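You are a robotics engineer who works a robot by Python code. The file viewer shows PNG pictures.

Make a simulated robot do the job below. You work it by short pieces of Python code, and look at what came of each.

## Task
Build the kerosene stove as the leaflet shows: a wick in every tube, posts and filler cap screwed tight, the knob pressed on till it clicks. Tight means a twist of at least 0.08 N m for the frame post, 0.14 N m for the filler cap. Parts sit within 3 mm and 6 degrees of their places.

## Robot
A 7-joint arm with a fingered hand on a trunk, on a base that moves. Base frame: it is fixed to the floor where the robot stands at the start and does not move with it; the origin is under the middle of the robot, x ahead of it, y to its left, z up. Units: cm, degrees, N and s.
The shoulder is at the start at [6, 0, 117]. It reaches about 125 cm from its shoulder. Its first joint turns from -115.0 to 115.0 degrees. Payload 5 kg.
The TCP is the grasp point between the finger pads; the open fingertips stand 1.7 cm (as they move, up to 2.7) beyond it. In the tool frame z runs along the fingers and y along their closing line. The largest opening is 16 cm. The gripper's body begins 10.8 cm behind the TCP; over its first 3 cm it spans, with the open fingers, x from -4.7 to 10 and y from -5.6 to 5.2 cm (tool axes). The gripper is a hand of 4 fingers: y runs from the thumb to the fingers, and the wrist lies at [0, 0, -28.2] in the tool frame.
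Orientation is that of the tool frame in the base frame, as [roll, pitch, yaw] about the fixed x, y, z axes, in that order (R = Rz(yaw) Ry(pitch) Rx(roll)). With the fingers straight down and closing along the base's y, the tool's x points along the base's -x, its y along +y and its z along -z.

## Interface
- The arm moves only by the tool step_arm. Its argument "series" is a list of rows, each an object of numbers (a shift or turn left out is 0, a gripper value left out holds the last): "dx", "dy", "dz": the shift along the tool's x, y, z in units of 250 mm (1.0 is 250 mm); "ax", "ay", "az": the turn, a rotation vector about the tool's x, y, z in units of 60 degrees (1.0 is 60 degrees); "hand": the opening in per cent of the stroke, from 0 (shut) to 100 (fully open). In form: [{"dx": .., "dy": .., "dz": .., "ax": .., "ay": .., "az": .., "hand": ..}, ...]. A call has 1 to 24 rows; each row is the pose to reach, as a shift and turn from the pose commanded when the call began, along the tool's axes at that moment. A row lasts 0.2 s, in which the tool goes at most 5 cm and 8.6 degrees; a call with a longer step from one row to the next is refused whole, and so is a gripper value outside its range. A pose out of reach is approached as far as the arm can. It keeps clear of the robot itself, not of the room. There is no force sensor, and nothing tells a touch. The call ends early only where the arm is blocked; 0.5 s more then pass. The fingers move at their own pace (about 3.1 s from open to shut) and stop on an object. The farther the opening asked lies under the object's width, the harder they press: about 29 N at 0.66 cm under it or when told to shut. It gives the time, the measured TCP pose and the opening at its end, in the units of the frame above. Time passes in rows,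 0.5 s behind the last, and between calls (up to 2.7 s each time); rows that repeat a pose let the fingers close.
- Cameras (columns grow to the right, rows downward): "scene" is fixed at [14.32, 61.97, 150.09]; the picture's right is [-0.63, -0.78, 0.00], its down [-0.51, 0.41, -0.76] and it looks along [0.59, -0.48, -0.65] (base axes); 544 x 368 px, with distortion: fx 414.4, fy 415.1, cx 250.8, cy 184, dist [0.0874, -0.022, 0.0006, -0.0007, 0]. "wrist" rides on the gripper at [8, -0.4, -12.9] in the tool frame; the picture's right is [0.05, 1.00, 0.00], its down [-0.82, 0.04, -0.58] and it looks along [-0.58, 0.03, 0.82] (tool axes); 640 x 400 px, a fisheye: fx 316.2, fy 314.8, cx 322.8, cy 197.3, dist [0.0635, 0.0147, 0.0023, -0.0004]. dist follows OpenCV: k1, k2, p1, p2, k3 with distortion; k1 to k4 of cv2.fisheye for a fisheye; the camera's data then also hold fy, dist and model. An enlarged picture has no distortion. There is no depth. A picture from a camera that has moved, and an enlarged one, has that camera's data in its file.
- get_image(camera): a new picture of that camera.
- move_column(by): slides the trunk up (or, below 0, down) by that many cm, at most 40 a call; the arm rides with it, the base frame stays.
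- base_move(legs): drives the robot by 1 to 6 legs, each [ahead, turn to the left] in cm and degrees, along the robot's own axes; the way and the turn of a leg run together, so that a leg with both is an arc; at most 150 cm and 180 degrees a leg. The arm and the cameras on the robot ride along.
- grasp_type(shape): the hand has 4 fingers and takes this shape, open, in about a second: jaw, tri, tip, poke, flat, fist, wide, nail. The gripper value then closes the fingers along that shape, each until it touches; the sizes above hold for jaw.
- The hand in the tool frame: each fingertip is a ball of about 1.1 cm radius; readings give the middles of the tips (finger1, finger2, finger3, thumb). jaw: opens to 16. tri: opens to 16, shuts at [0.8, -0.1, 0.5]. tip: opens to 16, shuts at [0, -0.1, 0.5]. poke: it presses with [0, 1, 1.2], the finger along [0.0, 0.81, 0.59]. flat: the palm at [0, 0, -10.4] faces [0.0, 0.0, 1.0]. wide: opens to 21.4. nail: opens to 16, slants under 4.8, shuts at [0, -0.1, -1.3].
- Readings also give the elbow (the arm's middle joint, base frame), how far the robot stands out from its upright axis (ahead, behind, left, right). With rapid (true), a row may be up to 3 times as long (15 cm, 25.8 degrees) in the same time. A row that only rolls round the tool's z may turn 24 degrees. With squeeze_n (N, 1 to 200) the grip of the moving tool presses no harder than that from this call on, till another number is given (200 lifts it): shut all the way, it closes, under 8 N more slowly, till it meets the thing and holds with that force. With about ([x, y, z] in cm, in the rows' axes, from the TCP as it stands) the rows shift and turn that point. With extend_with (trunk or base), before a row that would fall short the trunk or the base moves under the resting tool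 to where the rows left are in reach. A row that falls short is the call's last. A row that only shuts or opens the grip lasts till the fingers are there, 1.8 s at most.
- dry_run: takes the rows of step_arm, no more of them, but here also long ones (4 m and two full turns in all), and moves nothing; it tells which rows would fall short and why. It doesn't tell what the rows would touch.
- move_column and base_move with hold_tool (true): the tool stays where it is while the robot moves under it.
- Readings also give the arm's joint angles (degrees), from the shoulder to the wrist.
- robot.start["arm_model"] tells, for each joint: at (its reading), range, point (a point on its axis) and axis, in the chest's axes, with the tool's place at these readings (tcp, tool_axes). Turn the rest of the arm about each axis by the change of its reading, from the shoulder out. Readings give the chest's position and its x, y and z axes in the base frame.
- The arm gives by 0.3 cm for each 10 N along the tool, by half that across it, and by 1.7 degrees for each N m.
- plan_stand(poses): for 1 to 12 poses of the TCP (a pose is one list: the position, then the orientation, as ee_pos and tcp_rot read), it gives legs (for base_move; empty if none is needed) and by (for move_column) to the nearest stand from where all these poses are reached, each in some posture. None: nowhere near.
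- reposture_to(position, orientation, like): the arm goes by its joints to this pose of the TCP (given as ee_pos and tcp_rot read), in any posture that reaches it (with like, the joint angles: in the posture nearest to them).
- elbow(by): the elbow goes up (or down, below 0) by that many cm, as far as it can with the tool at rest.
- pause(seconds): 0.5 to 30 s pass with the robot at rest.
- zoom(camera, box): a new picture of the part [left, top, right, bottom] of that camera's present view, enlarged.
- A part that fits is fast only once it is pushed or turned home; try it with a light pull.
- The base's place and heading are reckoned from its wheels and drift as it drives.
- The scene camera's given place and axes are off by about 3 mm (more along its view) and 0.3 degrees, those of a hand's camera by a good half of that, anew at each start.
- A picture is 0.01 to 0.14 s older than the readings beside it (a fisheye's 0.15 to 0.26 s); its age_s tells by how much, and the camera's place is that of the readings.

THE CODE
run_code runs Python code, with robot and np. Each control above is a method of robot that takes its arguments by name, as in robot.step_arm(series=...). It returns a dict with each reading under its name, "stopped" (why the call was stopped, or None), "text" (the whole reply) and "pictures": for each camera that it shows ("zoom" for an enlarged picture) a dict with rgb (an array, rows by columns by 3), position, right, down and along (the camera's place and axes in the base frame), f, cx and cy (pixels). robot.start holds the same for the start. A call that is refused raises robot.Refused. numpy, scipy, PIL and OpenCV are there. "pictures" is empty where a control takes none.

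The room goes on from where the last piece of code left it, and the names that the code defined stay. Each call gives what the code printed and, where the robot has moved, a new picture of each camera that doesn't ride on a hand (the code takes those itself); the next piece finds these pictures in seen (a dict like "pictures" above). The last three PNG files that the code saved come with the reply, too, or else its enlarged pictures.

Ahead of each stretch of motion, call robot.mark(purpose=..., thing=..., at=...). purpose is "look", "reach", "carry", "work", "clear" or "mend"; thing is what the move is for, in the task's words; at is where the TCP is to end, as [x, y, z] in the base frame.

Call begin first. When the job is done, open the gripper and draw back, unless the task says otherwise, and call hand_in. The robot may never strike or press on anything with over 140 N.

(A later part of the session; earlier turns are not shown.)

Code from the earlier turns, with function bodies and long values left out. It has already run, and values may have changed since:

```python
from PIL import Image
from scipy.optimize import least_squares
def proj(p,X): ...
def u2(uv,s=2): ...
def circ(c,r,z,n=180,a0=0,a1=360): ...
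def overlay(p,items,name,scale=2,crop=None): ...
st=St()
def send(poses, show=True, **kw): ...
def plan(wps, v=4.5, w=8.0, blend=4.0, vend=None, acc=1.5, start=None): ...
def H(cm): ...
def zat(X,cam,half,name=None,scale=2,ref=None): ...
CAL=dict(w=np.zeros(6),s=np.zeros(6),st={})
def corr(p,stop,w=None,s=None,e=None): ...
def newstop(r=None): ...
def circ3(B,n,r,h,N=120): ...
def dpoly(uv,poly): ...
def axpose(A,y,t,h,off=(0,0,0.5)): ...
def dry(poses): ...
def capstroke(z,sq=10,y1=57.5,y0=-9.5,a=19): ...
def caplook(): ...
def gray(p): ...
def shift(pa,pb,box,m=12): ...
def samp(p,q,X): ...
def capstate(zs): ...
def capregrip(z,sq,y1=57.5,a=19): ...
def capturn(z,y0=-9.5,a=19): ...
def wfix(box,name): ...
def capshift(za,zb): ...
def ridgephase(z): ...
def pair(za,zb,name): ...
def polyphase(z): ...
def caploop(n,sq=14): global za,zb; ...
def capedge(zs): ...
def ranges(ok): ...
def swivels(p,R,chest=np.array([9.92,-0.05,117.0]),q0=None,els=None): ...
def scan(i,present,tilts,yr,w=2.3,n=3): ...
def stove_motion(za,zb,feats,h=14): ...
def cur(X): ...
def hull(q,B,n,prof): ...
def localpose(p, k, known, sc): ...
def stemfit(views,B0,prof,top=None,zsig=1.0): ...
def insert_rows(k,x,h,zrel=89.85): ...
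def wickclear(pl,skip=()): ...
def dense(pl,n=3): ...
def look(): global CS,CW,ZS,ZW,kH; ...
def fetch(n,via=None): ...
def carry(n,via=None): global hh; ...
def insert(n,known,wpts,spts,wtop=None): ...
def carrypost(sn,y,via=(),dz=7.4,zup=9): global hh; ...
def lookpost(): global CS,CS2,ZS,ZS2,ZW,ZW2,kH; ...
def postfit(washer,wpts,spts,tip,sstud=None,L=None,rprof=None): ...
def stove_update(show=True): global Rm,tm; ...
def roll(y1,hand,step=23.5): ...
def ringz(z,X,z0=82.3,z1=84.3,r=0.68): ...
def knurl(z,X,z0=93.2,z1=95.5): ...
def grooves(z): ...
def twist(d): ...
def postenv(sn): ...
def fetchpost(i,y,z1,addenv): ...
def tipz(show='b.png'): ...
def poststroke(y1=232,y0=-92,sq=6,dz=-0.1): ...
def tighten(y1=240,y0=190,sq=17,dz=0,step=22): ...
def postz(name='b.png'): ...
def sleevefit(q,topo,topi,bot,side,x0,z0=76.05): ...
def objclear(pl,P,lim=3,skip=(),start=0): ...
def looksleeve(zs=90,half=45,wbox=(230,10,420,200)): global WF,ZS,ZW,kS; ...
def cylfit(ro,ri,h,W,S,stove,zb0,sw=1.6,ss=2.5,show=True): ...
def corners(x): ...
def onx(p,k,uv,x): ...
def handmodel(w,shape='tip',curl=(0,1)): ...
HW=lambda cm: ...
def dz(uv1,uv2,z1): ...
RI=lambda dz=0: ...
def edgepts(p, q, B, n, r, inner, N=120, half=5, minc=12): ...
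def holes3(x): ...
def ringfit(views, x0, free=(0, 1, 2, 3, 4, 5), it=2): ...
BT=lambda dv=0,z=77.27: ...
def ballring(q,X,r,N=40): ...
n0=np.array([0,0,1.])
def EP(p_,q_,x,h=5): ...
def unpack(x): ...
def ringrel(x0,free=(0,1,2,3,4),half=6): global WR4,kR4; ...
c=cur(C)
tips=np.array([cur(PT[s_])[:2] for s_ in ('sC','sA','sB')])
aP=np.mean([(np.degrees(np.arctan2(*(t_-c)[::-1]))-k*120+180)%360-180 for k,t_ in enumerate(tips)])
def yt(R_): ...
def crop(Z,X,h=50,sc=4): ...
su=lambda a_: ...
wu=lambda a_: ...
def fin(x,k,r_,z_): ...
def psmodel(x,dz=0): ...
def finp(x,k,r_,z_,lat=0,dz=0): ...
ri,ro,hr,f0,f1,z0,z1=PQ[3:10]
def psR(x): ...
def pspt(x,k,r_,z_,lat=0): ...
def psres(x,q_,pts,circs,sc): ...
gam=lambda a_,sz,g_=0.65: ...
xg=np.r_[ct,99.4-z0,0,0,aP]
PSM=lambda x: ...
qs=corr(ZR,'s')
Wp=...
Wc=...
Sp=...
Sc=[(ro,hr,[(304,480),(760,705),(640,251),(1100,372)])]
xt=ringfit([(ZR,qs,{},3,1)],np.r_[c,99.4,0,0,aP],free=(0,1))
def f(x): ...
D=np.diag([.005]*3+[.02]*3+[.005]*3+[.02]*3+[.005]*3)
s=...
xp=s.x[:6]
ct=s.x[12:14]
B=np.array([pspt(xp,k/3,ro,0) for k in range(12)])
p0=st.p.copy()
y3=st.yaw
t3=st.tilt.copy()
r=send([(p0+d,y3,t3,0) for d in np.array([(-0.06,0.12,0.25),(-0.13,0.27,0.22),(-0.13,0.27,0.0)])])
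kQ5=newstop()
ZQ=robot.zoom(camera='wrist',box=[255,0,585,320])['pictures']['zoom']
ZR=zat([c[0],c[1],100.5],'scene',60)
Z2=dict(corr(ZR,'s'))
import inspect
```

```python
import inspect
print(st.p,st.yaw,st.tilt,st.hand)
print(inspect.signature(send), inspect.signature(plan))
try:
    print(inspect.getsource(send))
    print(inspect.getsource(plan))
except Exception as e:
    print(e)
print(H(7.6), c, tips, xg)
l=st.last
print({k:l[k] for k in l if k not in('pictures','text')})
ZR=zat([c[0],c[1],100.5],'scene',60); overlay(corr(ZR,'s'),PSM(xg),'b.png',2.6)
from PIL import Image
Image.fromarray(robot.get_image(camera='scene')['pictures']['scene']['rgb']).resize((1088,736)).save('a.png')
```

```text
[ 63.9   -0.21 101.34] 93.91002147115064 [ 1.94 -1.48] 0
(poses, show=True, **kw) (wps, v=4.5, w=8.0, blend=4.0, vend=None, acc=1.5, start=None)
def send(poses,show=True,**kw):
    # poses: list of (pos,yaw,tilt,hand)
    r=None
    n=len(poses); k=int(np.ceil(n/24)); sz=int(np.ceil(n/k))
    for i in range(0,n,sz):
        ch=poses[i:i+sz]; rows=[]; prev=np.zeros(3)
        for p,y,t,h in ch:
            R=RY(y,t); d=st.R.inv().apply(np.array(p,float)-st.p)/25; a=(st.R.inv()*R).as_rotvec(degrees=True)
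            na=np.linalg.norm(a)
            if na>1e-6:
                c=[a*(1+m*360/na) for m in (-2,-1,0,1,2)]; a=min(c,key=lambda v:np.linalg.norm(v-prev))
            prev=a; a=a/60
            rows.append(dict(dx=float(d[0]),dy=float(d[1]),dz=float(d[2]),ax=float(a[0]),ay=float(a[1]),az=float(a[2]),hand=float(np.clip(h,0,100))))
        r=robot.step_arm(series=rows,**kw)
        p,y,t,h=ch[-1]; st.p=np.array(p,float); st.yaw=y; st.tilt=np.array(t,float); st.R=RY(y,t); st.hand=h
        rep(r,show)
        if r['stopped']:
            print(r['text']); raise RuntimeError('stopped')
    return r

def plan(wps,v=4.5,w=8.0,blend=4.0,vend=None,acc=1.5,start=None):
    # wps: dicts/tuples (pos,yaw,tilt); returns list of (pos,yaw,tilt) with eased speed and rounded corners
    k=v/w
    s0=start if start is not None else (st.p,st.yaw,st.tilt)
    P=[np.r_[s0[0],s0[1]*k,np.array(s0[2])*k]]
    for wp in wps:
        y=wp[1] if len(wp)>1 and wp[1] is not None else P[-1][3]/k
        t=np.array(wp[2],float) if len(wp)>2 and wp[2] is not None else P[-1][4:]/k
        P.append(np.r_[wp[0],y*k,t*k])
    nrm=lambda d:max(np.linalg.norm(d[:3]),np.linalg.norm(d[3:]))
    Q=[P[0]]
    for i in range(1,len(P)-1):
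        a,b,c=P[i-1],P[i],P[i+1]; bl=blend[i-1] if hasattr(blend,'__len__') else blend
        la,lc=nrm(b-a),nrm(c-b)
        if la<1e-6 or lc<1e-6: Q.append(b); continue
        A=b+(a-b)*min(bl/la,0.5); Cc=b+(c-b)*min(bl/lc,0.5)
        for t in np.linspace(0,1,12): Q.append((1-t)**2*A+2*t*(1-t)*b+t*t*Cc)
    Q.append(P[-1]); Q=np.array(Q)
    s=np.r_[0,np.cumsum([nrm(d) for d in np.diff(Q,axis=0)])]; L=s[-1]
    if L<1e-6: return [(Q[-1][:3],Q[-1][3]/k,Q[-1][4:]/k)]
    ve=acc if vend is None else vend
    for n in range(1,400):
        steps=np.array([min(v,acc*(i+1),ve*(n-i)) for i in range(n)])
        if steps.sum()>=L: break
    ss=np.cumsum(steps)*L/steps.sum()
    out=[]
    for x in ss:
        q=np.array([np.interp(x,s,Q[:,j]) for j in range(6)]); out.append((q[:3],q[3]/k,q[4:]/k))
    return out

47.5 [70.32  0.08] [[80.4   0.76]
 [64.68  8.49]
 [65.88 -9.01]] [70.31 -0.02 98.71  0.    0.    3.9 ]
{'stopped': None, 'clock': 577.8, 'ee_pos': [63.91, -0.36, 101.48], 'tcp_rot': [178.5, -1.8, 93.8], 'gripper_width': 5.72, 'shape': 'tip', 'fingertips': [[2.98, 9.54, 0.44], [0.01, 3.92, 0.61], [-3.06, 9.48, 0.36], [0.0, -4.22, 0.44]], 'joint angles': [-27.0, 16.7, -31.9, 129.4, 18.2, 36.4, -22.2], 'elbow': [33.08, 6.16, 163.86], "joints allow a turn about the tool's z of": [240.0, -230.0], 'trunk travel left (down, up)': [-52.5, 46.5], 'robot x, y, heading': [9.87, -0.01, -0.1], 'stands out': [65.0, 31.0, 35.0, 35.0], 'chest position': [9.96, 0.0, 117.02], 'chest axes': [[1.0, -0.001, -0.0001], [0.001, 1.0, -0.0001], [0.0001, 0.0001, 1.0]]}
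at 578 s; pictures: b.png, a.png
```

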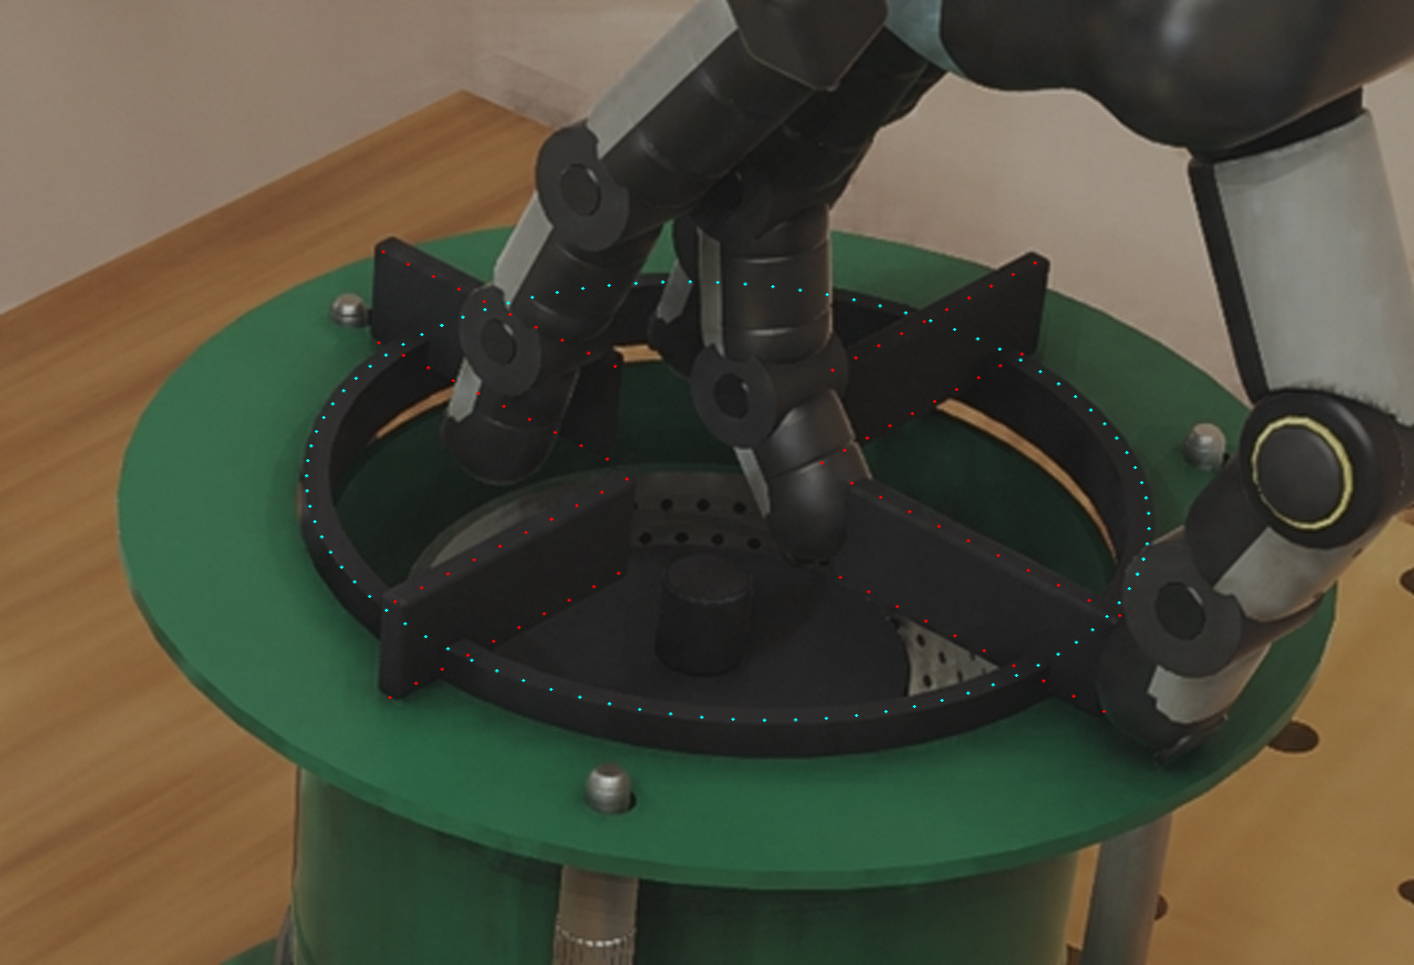

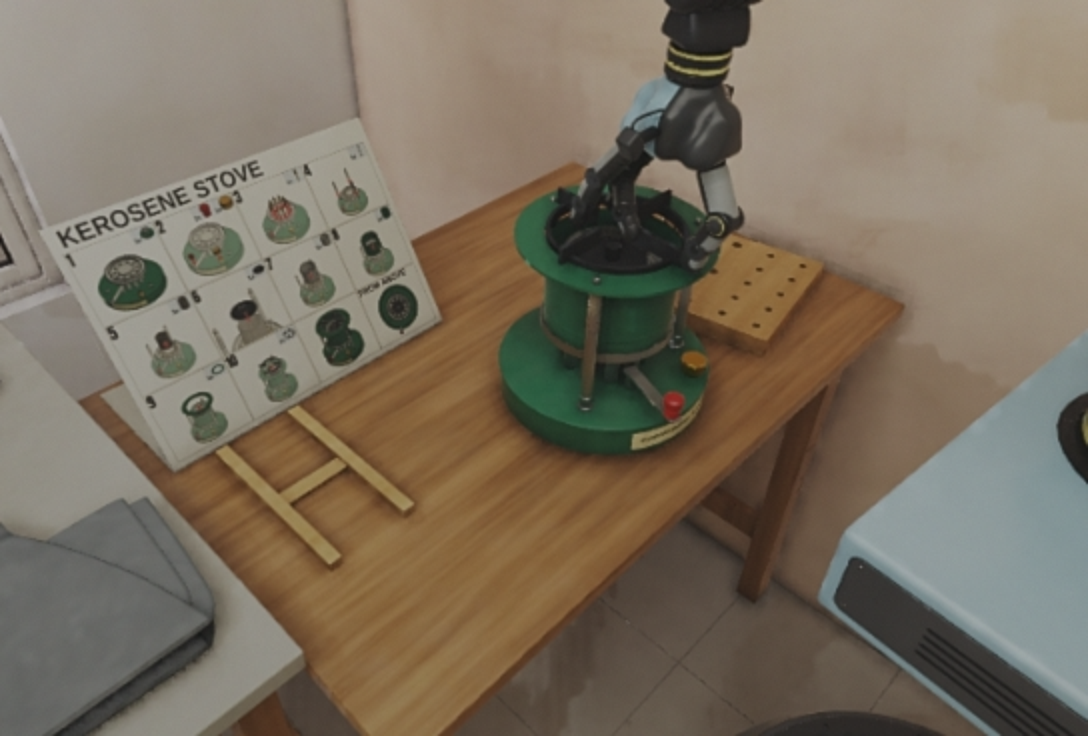

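```python
goal=np.array([52.,-10.,116.])
robot.mark(purpose='clear',thing='pan support',at=goal.tolist())
p0=st.p.copy(); y0=st.yaw; t0=st.tilt.copy()
h1=H(7.6)
rows=[(p0,y0,t0,h1)]
path=plan([(p0+[0,0,8.5],y0,t0),(goal,y0,(0,0))],blend=3.5,acc=1.2)
for i,(p,y,t) in enumerate(path):
    f=np.clip((p[2]-p0[2]-4.5)/8,0,1)
    rows.append((p,y,t,h1+(75-h1)*f))
for r_ in rows: print(np.round(r_[0],1),round(r_[3],1))
r=send(rows)
ZR=zat([c[0],c[1],100.5],'scene',60); overlay(corr(ZR,'s'),PSM(xg),'b.png',2.6)
Image.fromarray(robot.get_image(camera='wrist')['pictures']['wrist']['rgb']).resize((1280,800)).save('a.png')
```

```text
[ 63.9  -0.2 101.3] 47.5
[ 63.9  -0.2 102.4] 47.5
[ 63.9  -0.2 104.5] 47.5
[ 63.8  -0.3 107.6] 53.6
[ 62.1  -1.7 110.7] 64.2
[ 59.3  -4.  112.2] 69.4
[ 56.5  -6.3 113.7] 74.4
[ 54.2  -8.1 114.8] 75.0
[ 52.7  -9.4 115.6] 75.0
[ 52. -10. 116.] 75.0
t 581.3 pos [51.96, -9.99, 116.03] err [-0.04  0.01  0.03] roterr [ 0.02 -0.3  -0.01] w 11.78 q [-25.6, -10.5, -37.0, 133.2, -7.6, 55.3, -10.4]
at 581 s; pictures: scene, b.png, a.png
```

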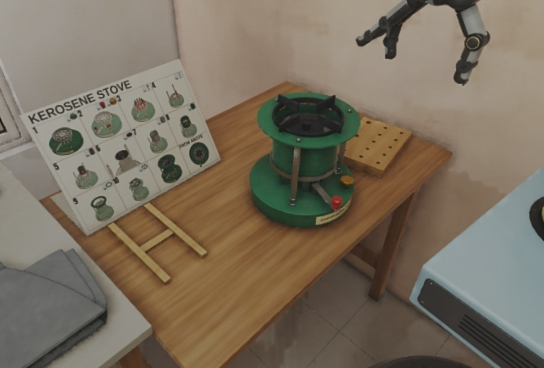

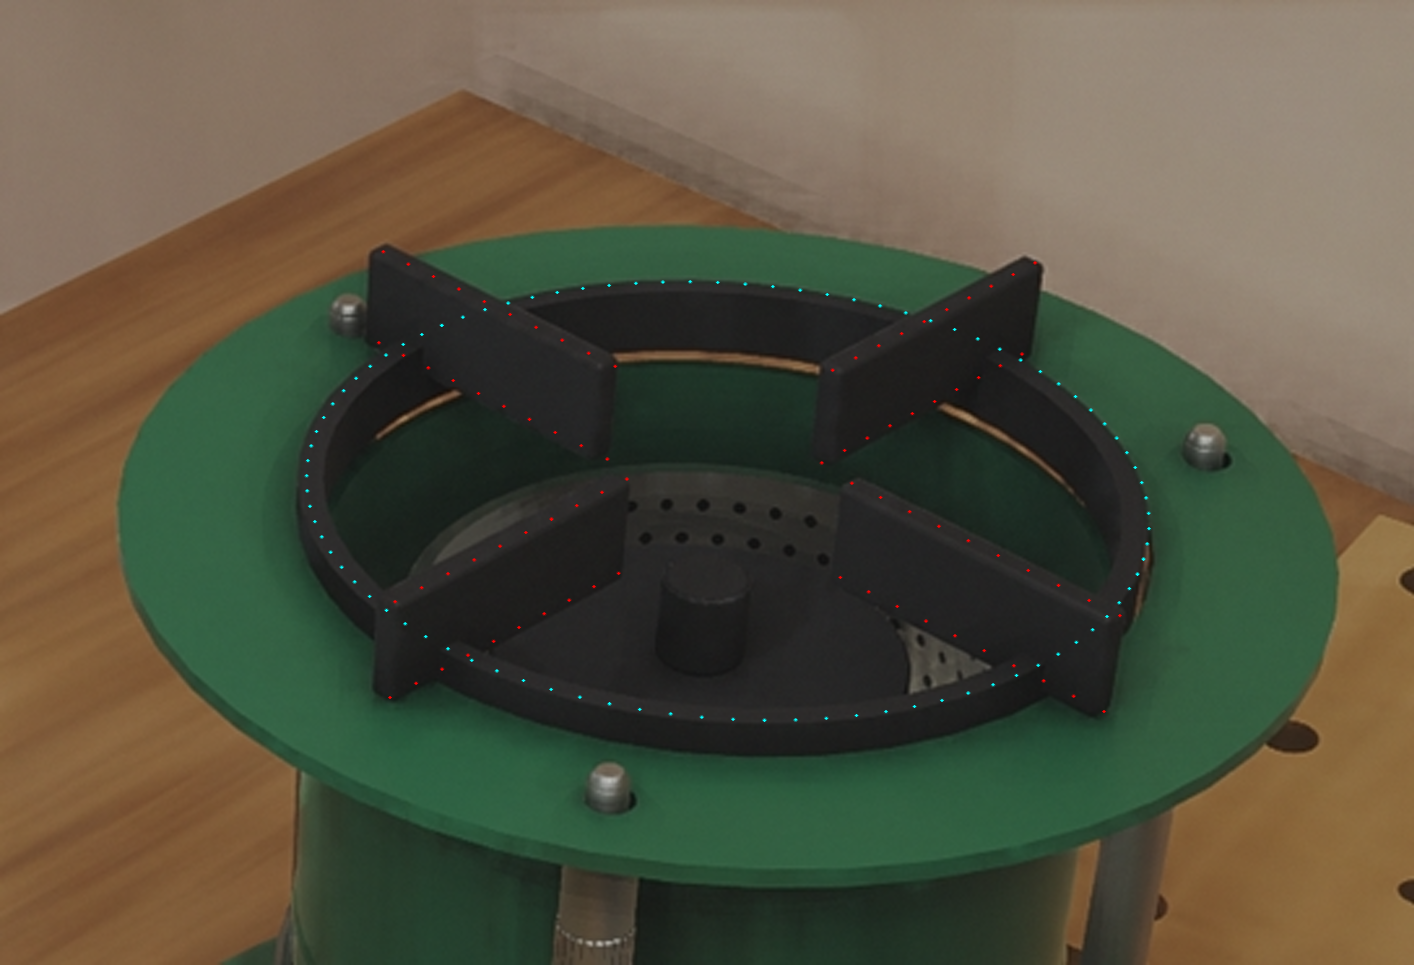

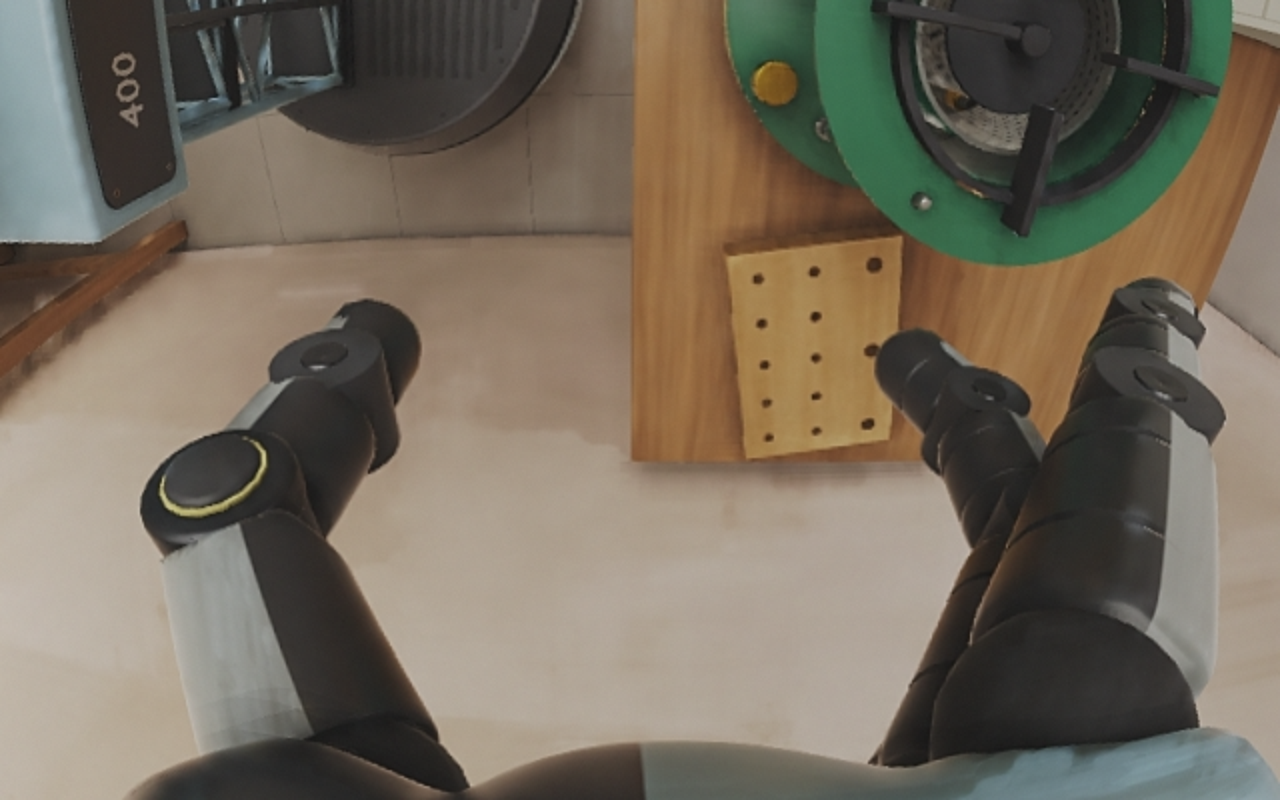

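```python
ZR=zat([c[0],c[1],100.5],'scene',60)
pts=np.vstack([circ(c,11.77,99.4), np.c_[tips,[99.98]*3]])
try:
    overlay(corr(ZR,'s'),[circ(c,11.77,99.4), np.c_[tips,[99.98]*3]],'a.png',2.6)
except Exception as e:
    print('ov',e)
z=robot.zoom(camera='scene',box=[230,80,390,240])['pictures']['zoom']['rgb']
Image.fromarray(z).resize((z.shape[1]*2,z.shape[0]*2),Image.LANCZOS).save('b.png')
z=robot.zoom(camera='scene',box=[125,125,225,200])['pictures']['zoom']['rgb']
Image.fromarray(z).resize((z.shape[1]*2,z.shape[0]*2),Image.LANCZOS).save('c.png')
```

```text
at 581 s; pictures: a.png, b.png, c.png
```

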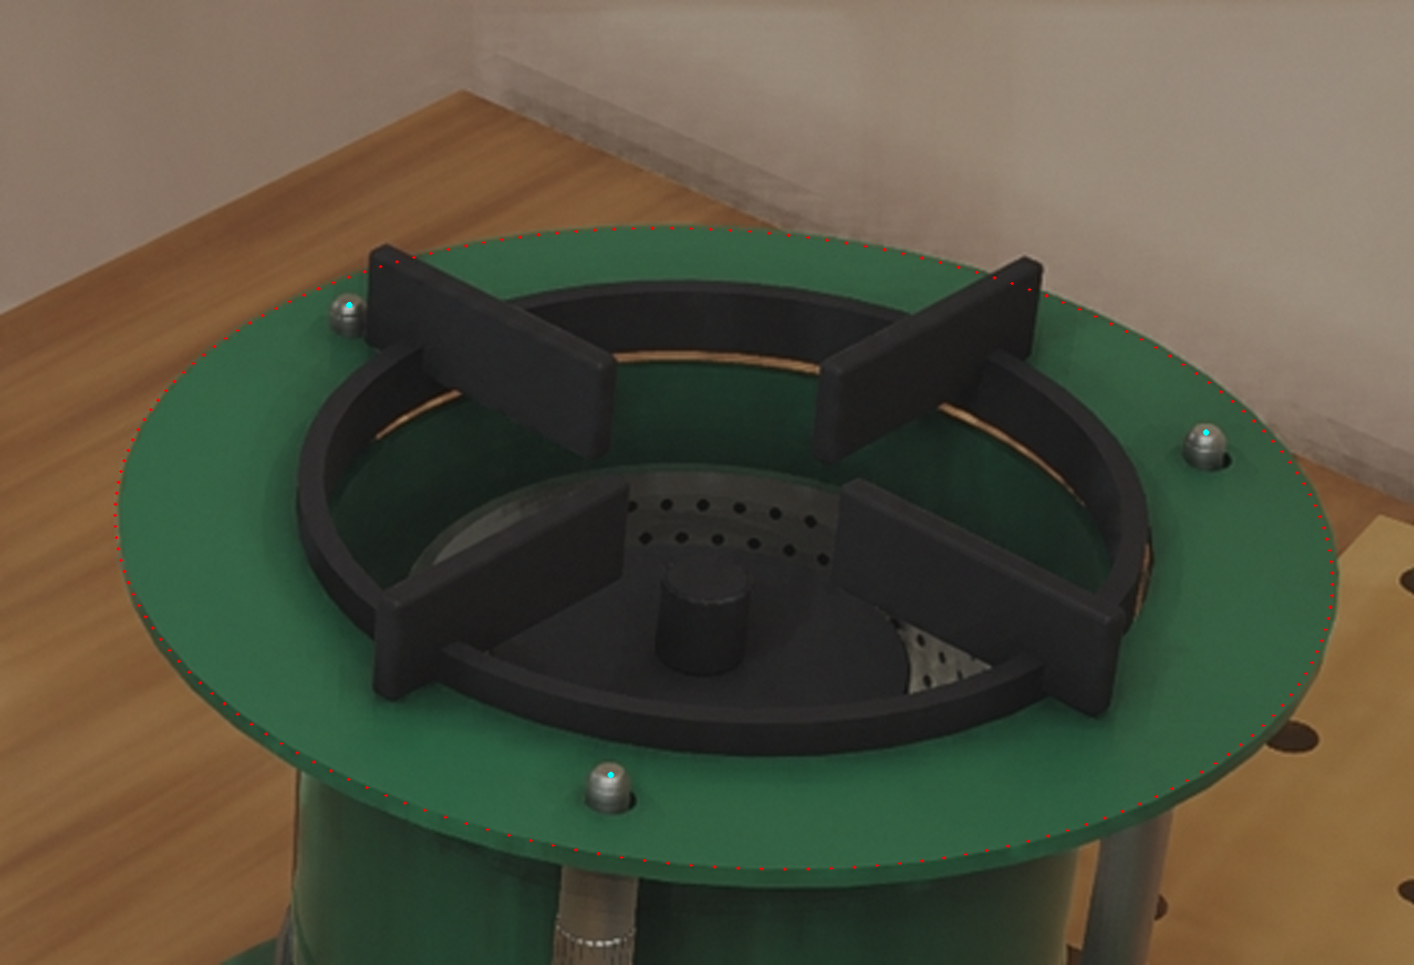

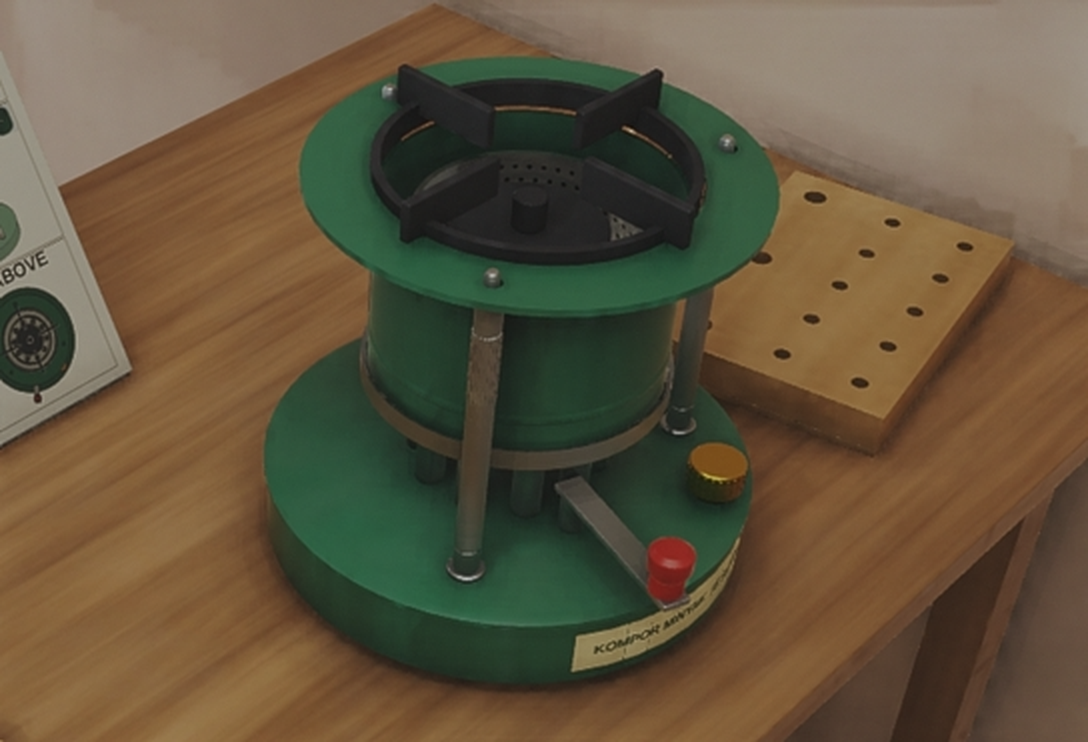

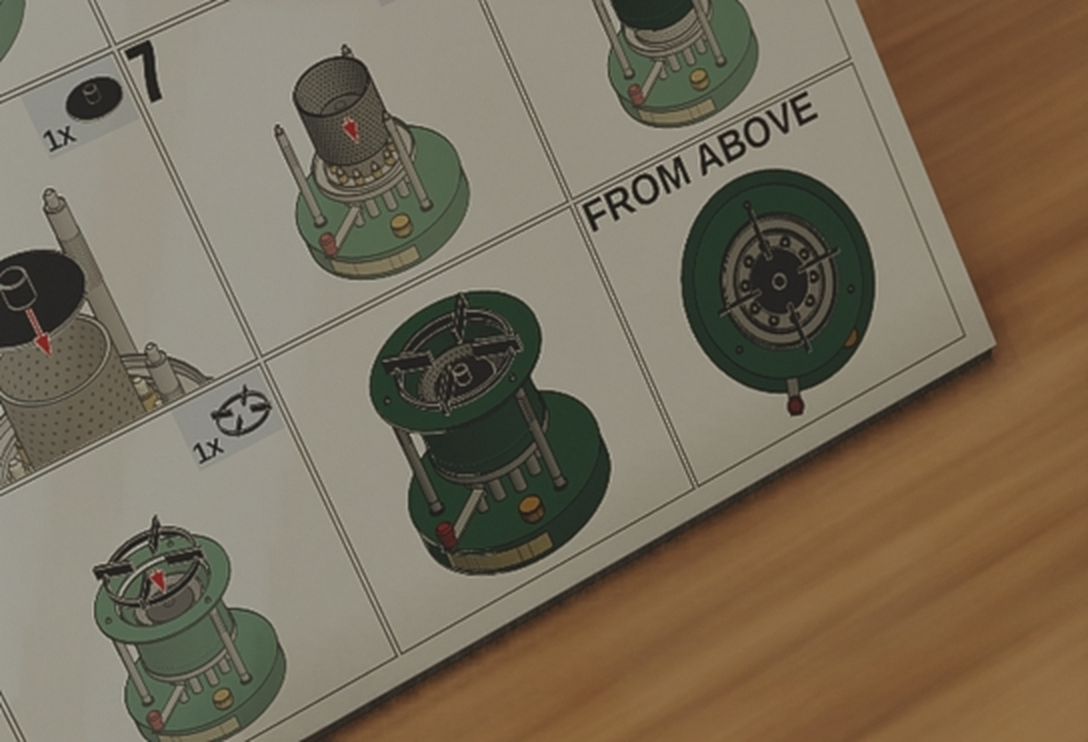

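Request:
hand_in()

```text
Handed in.
```

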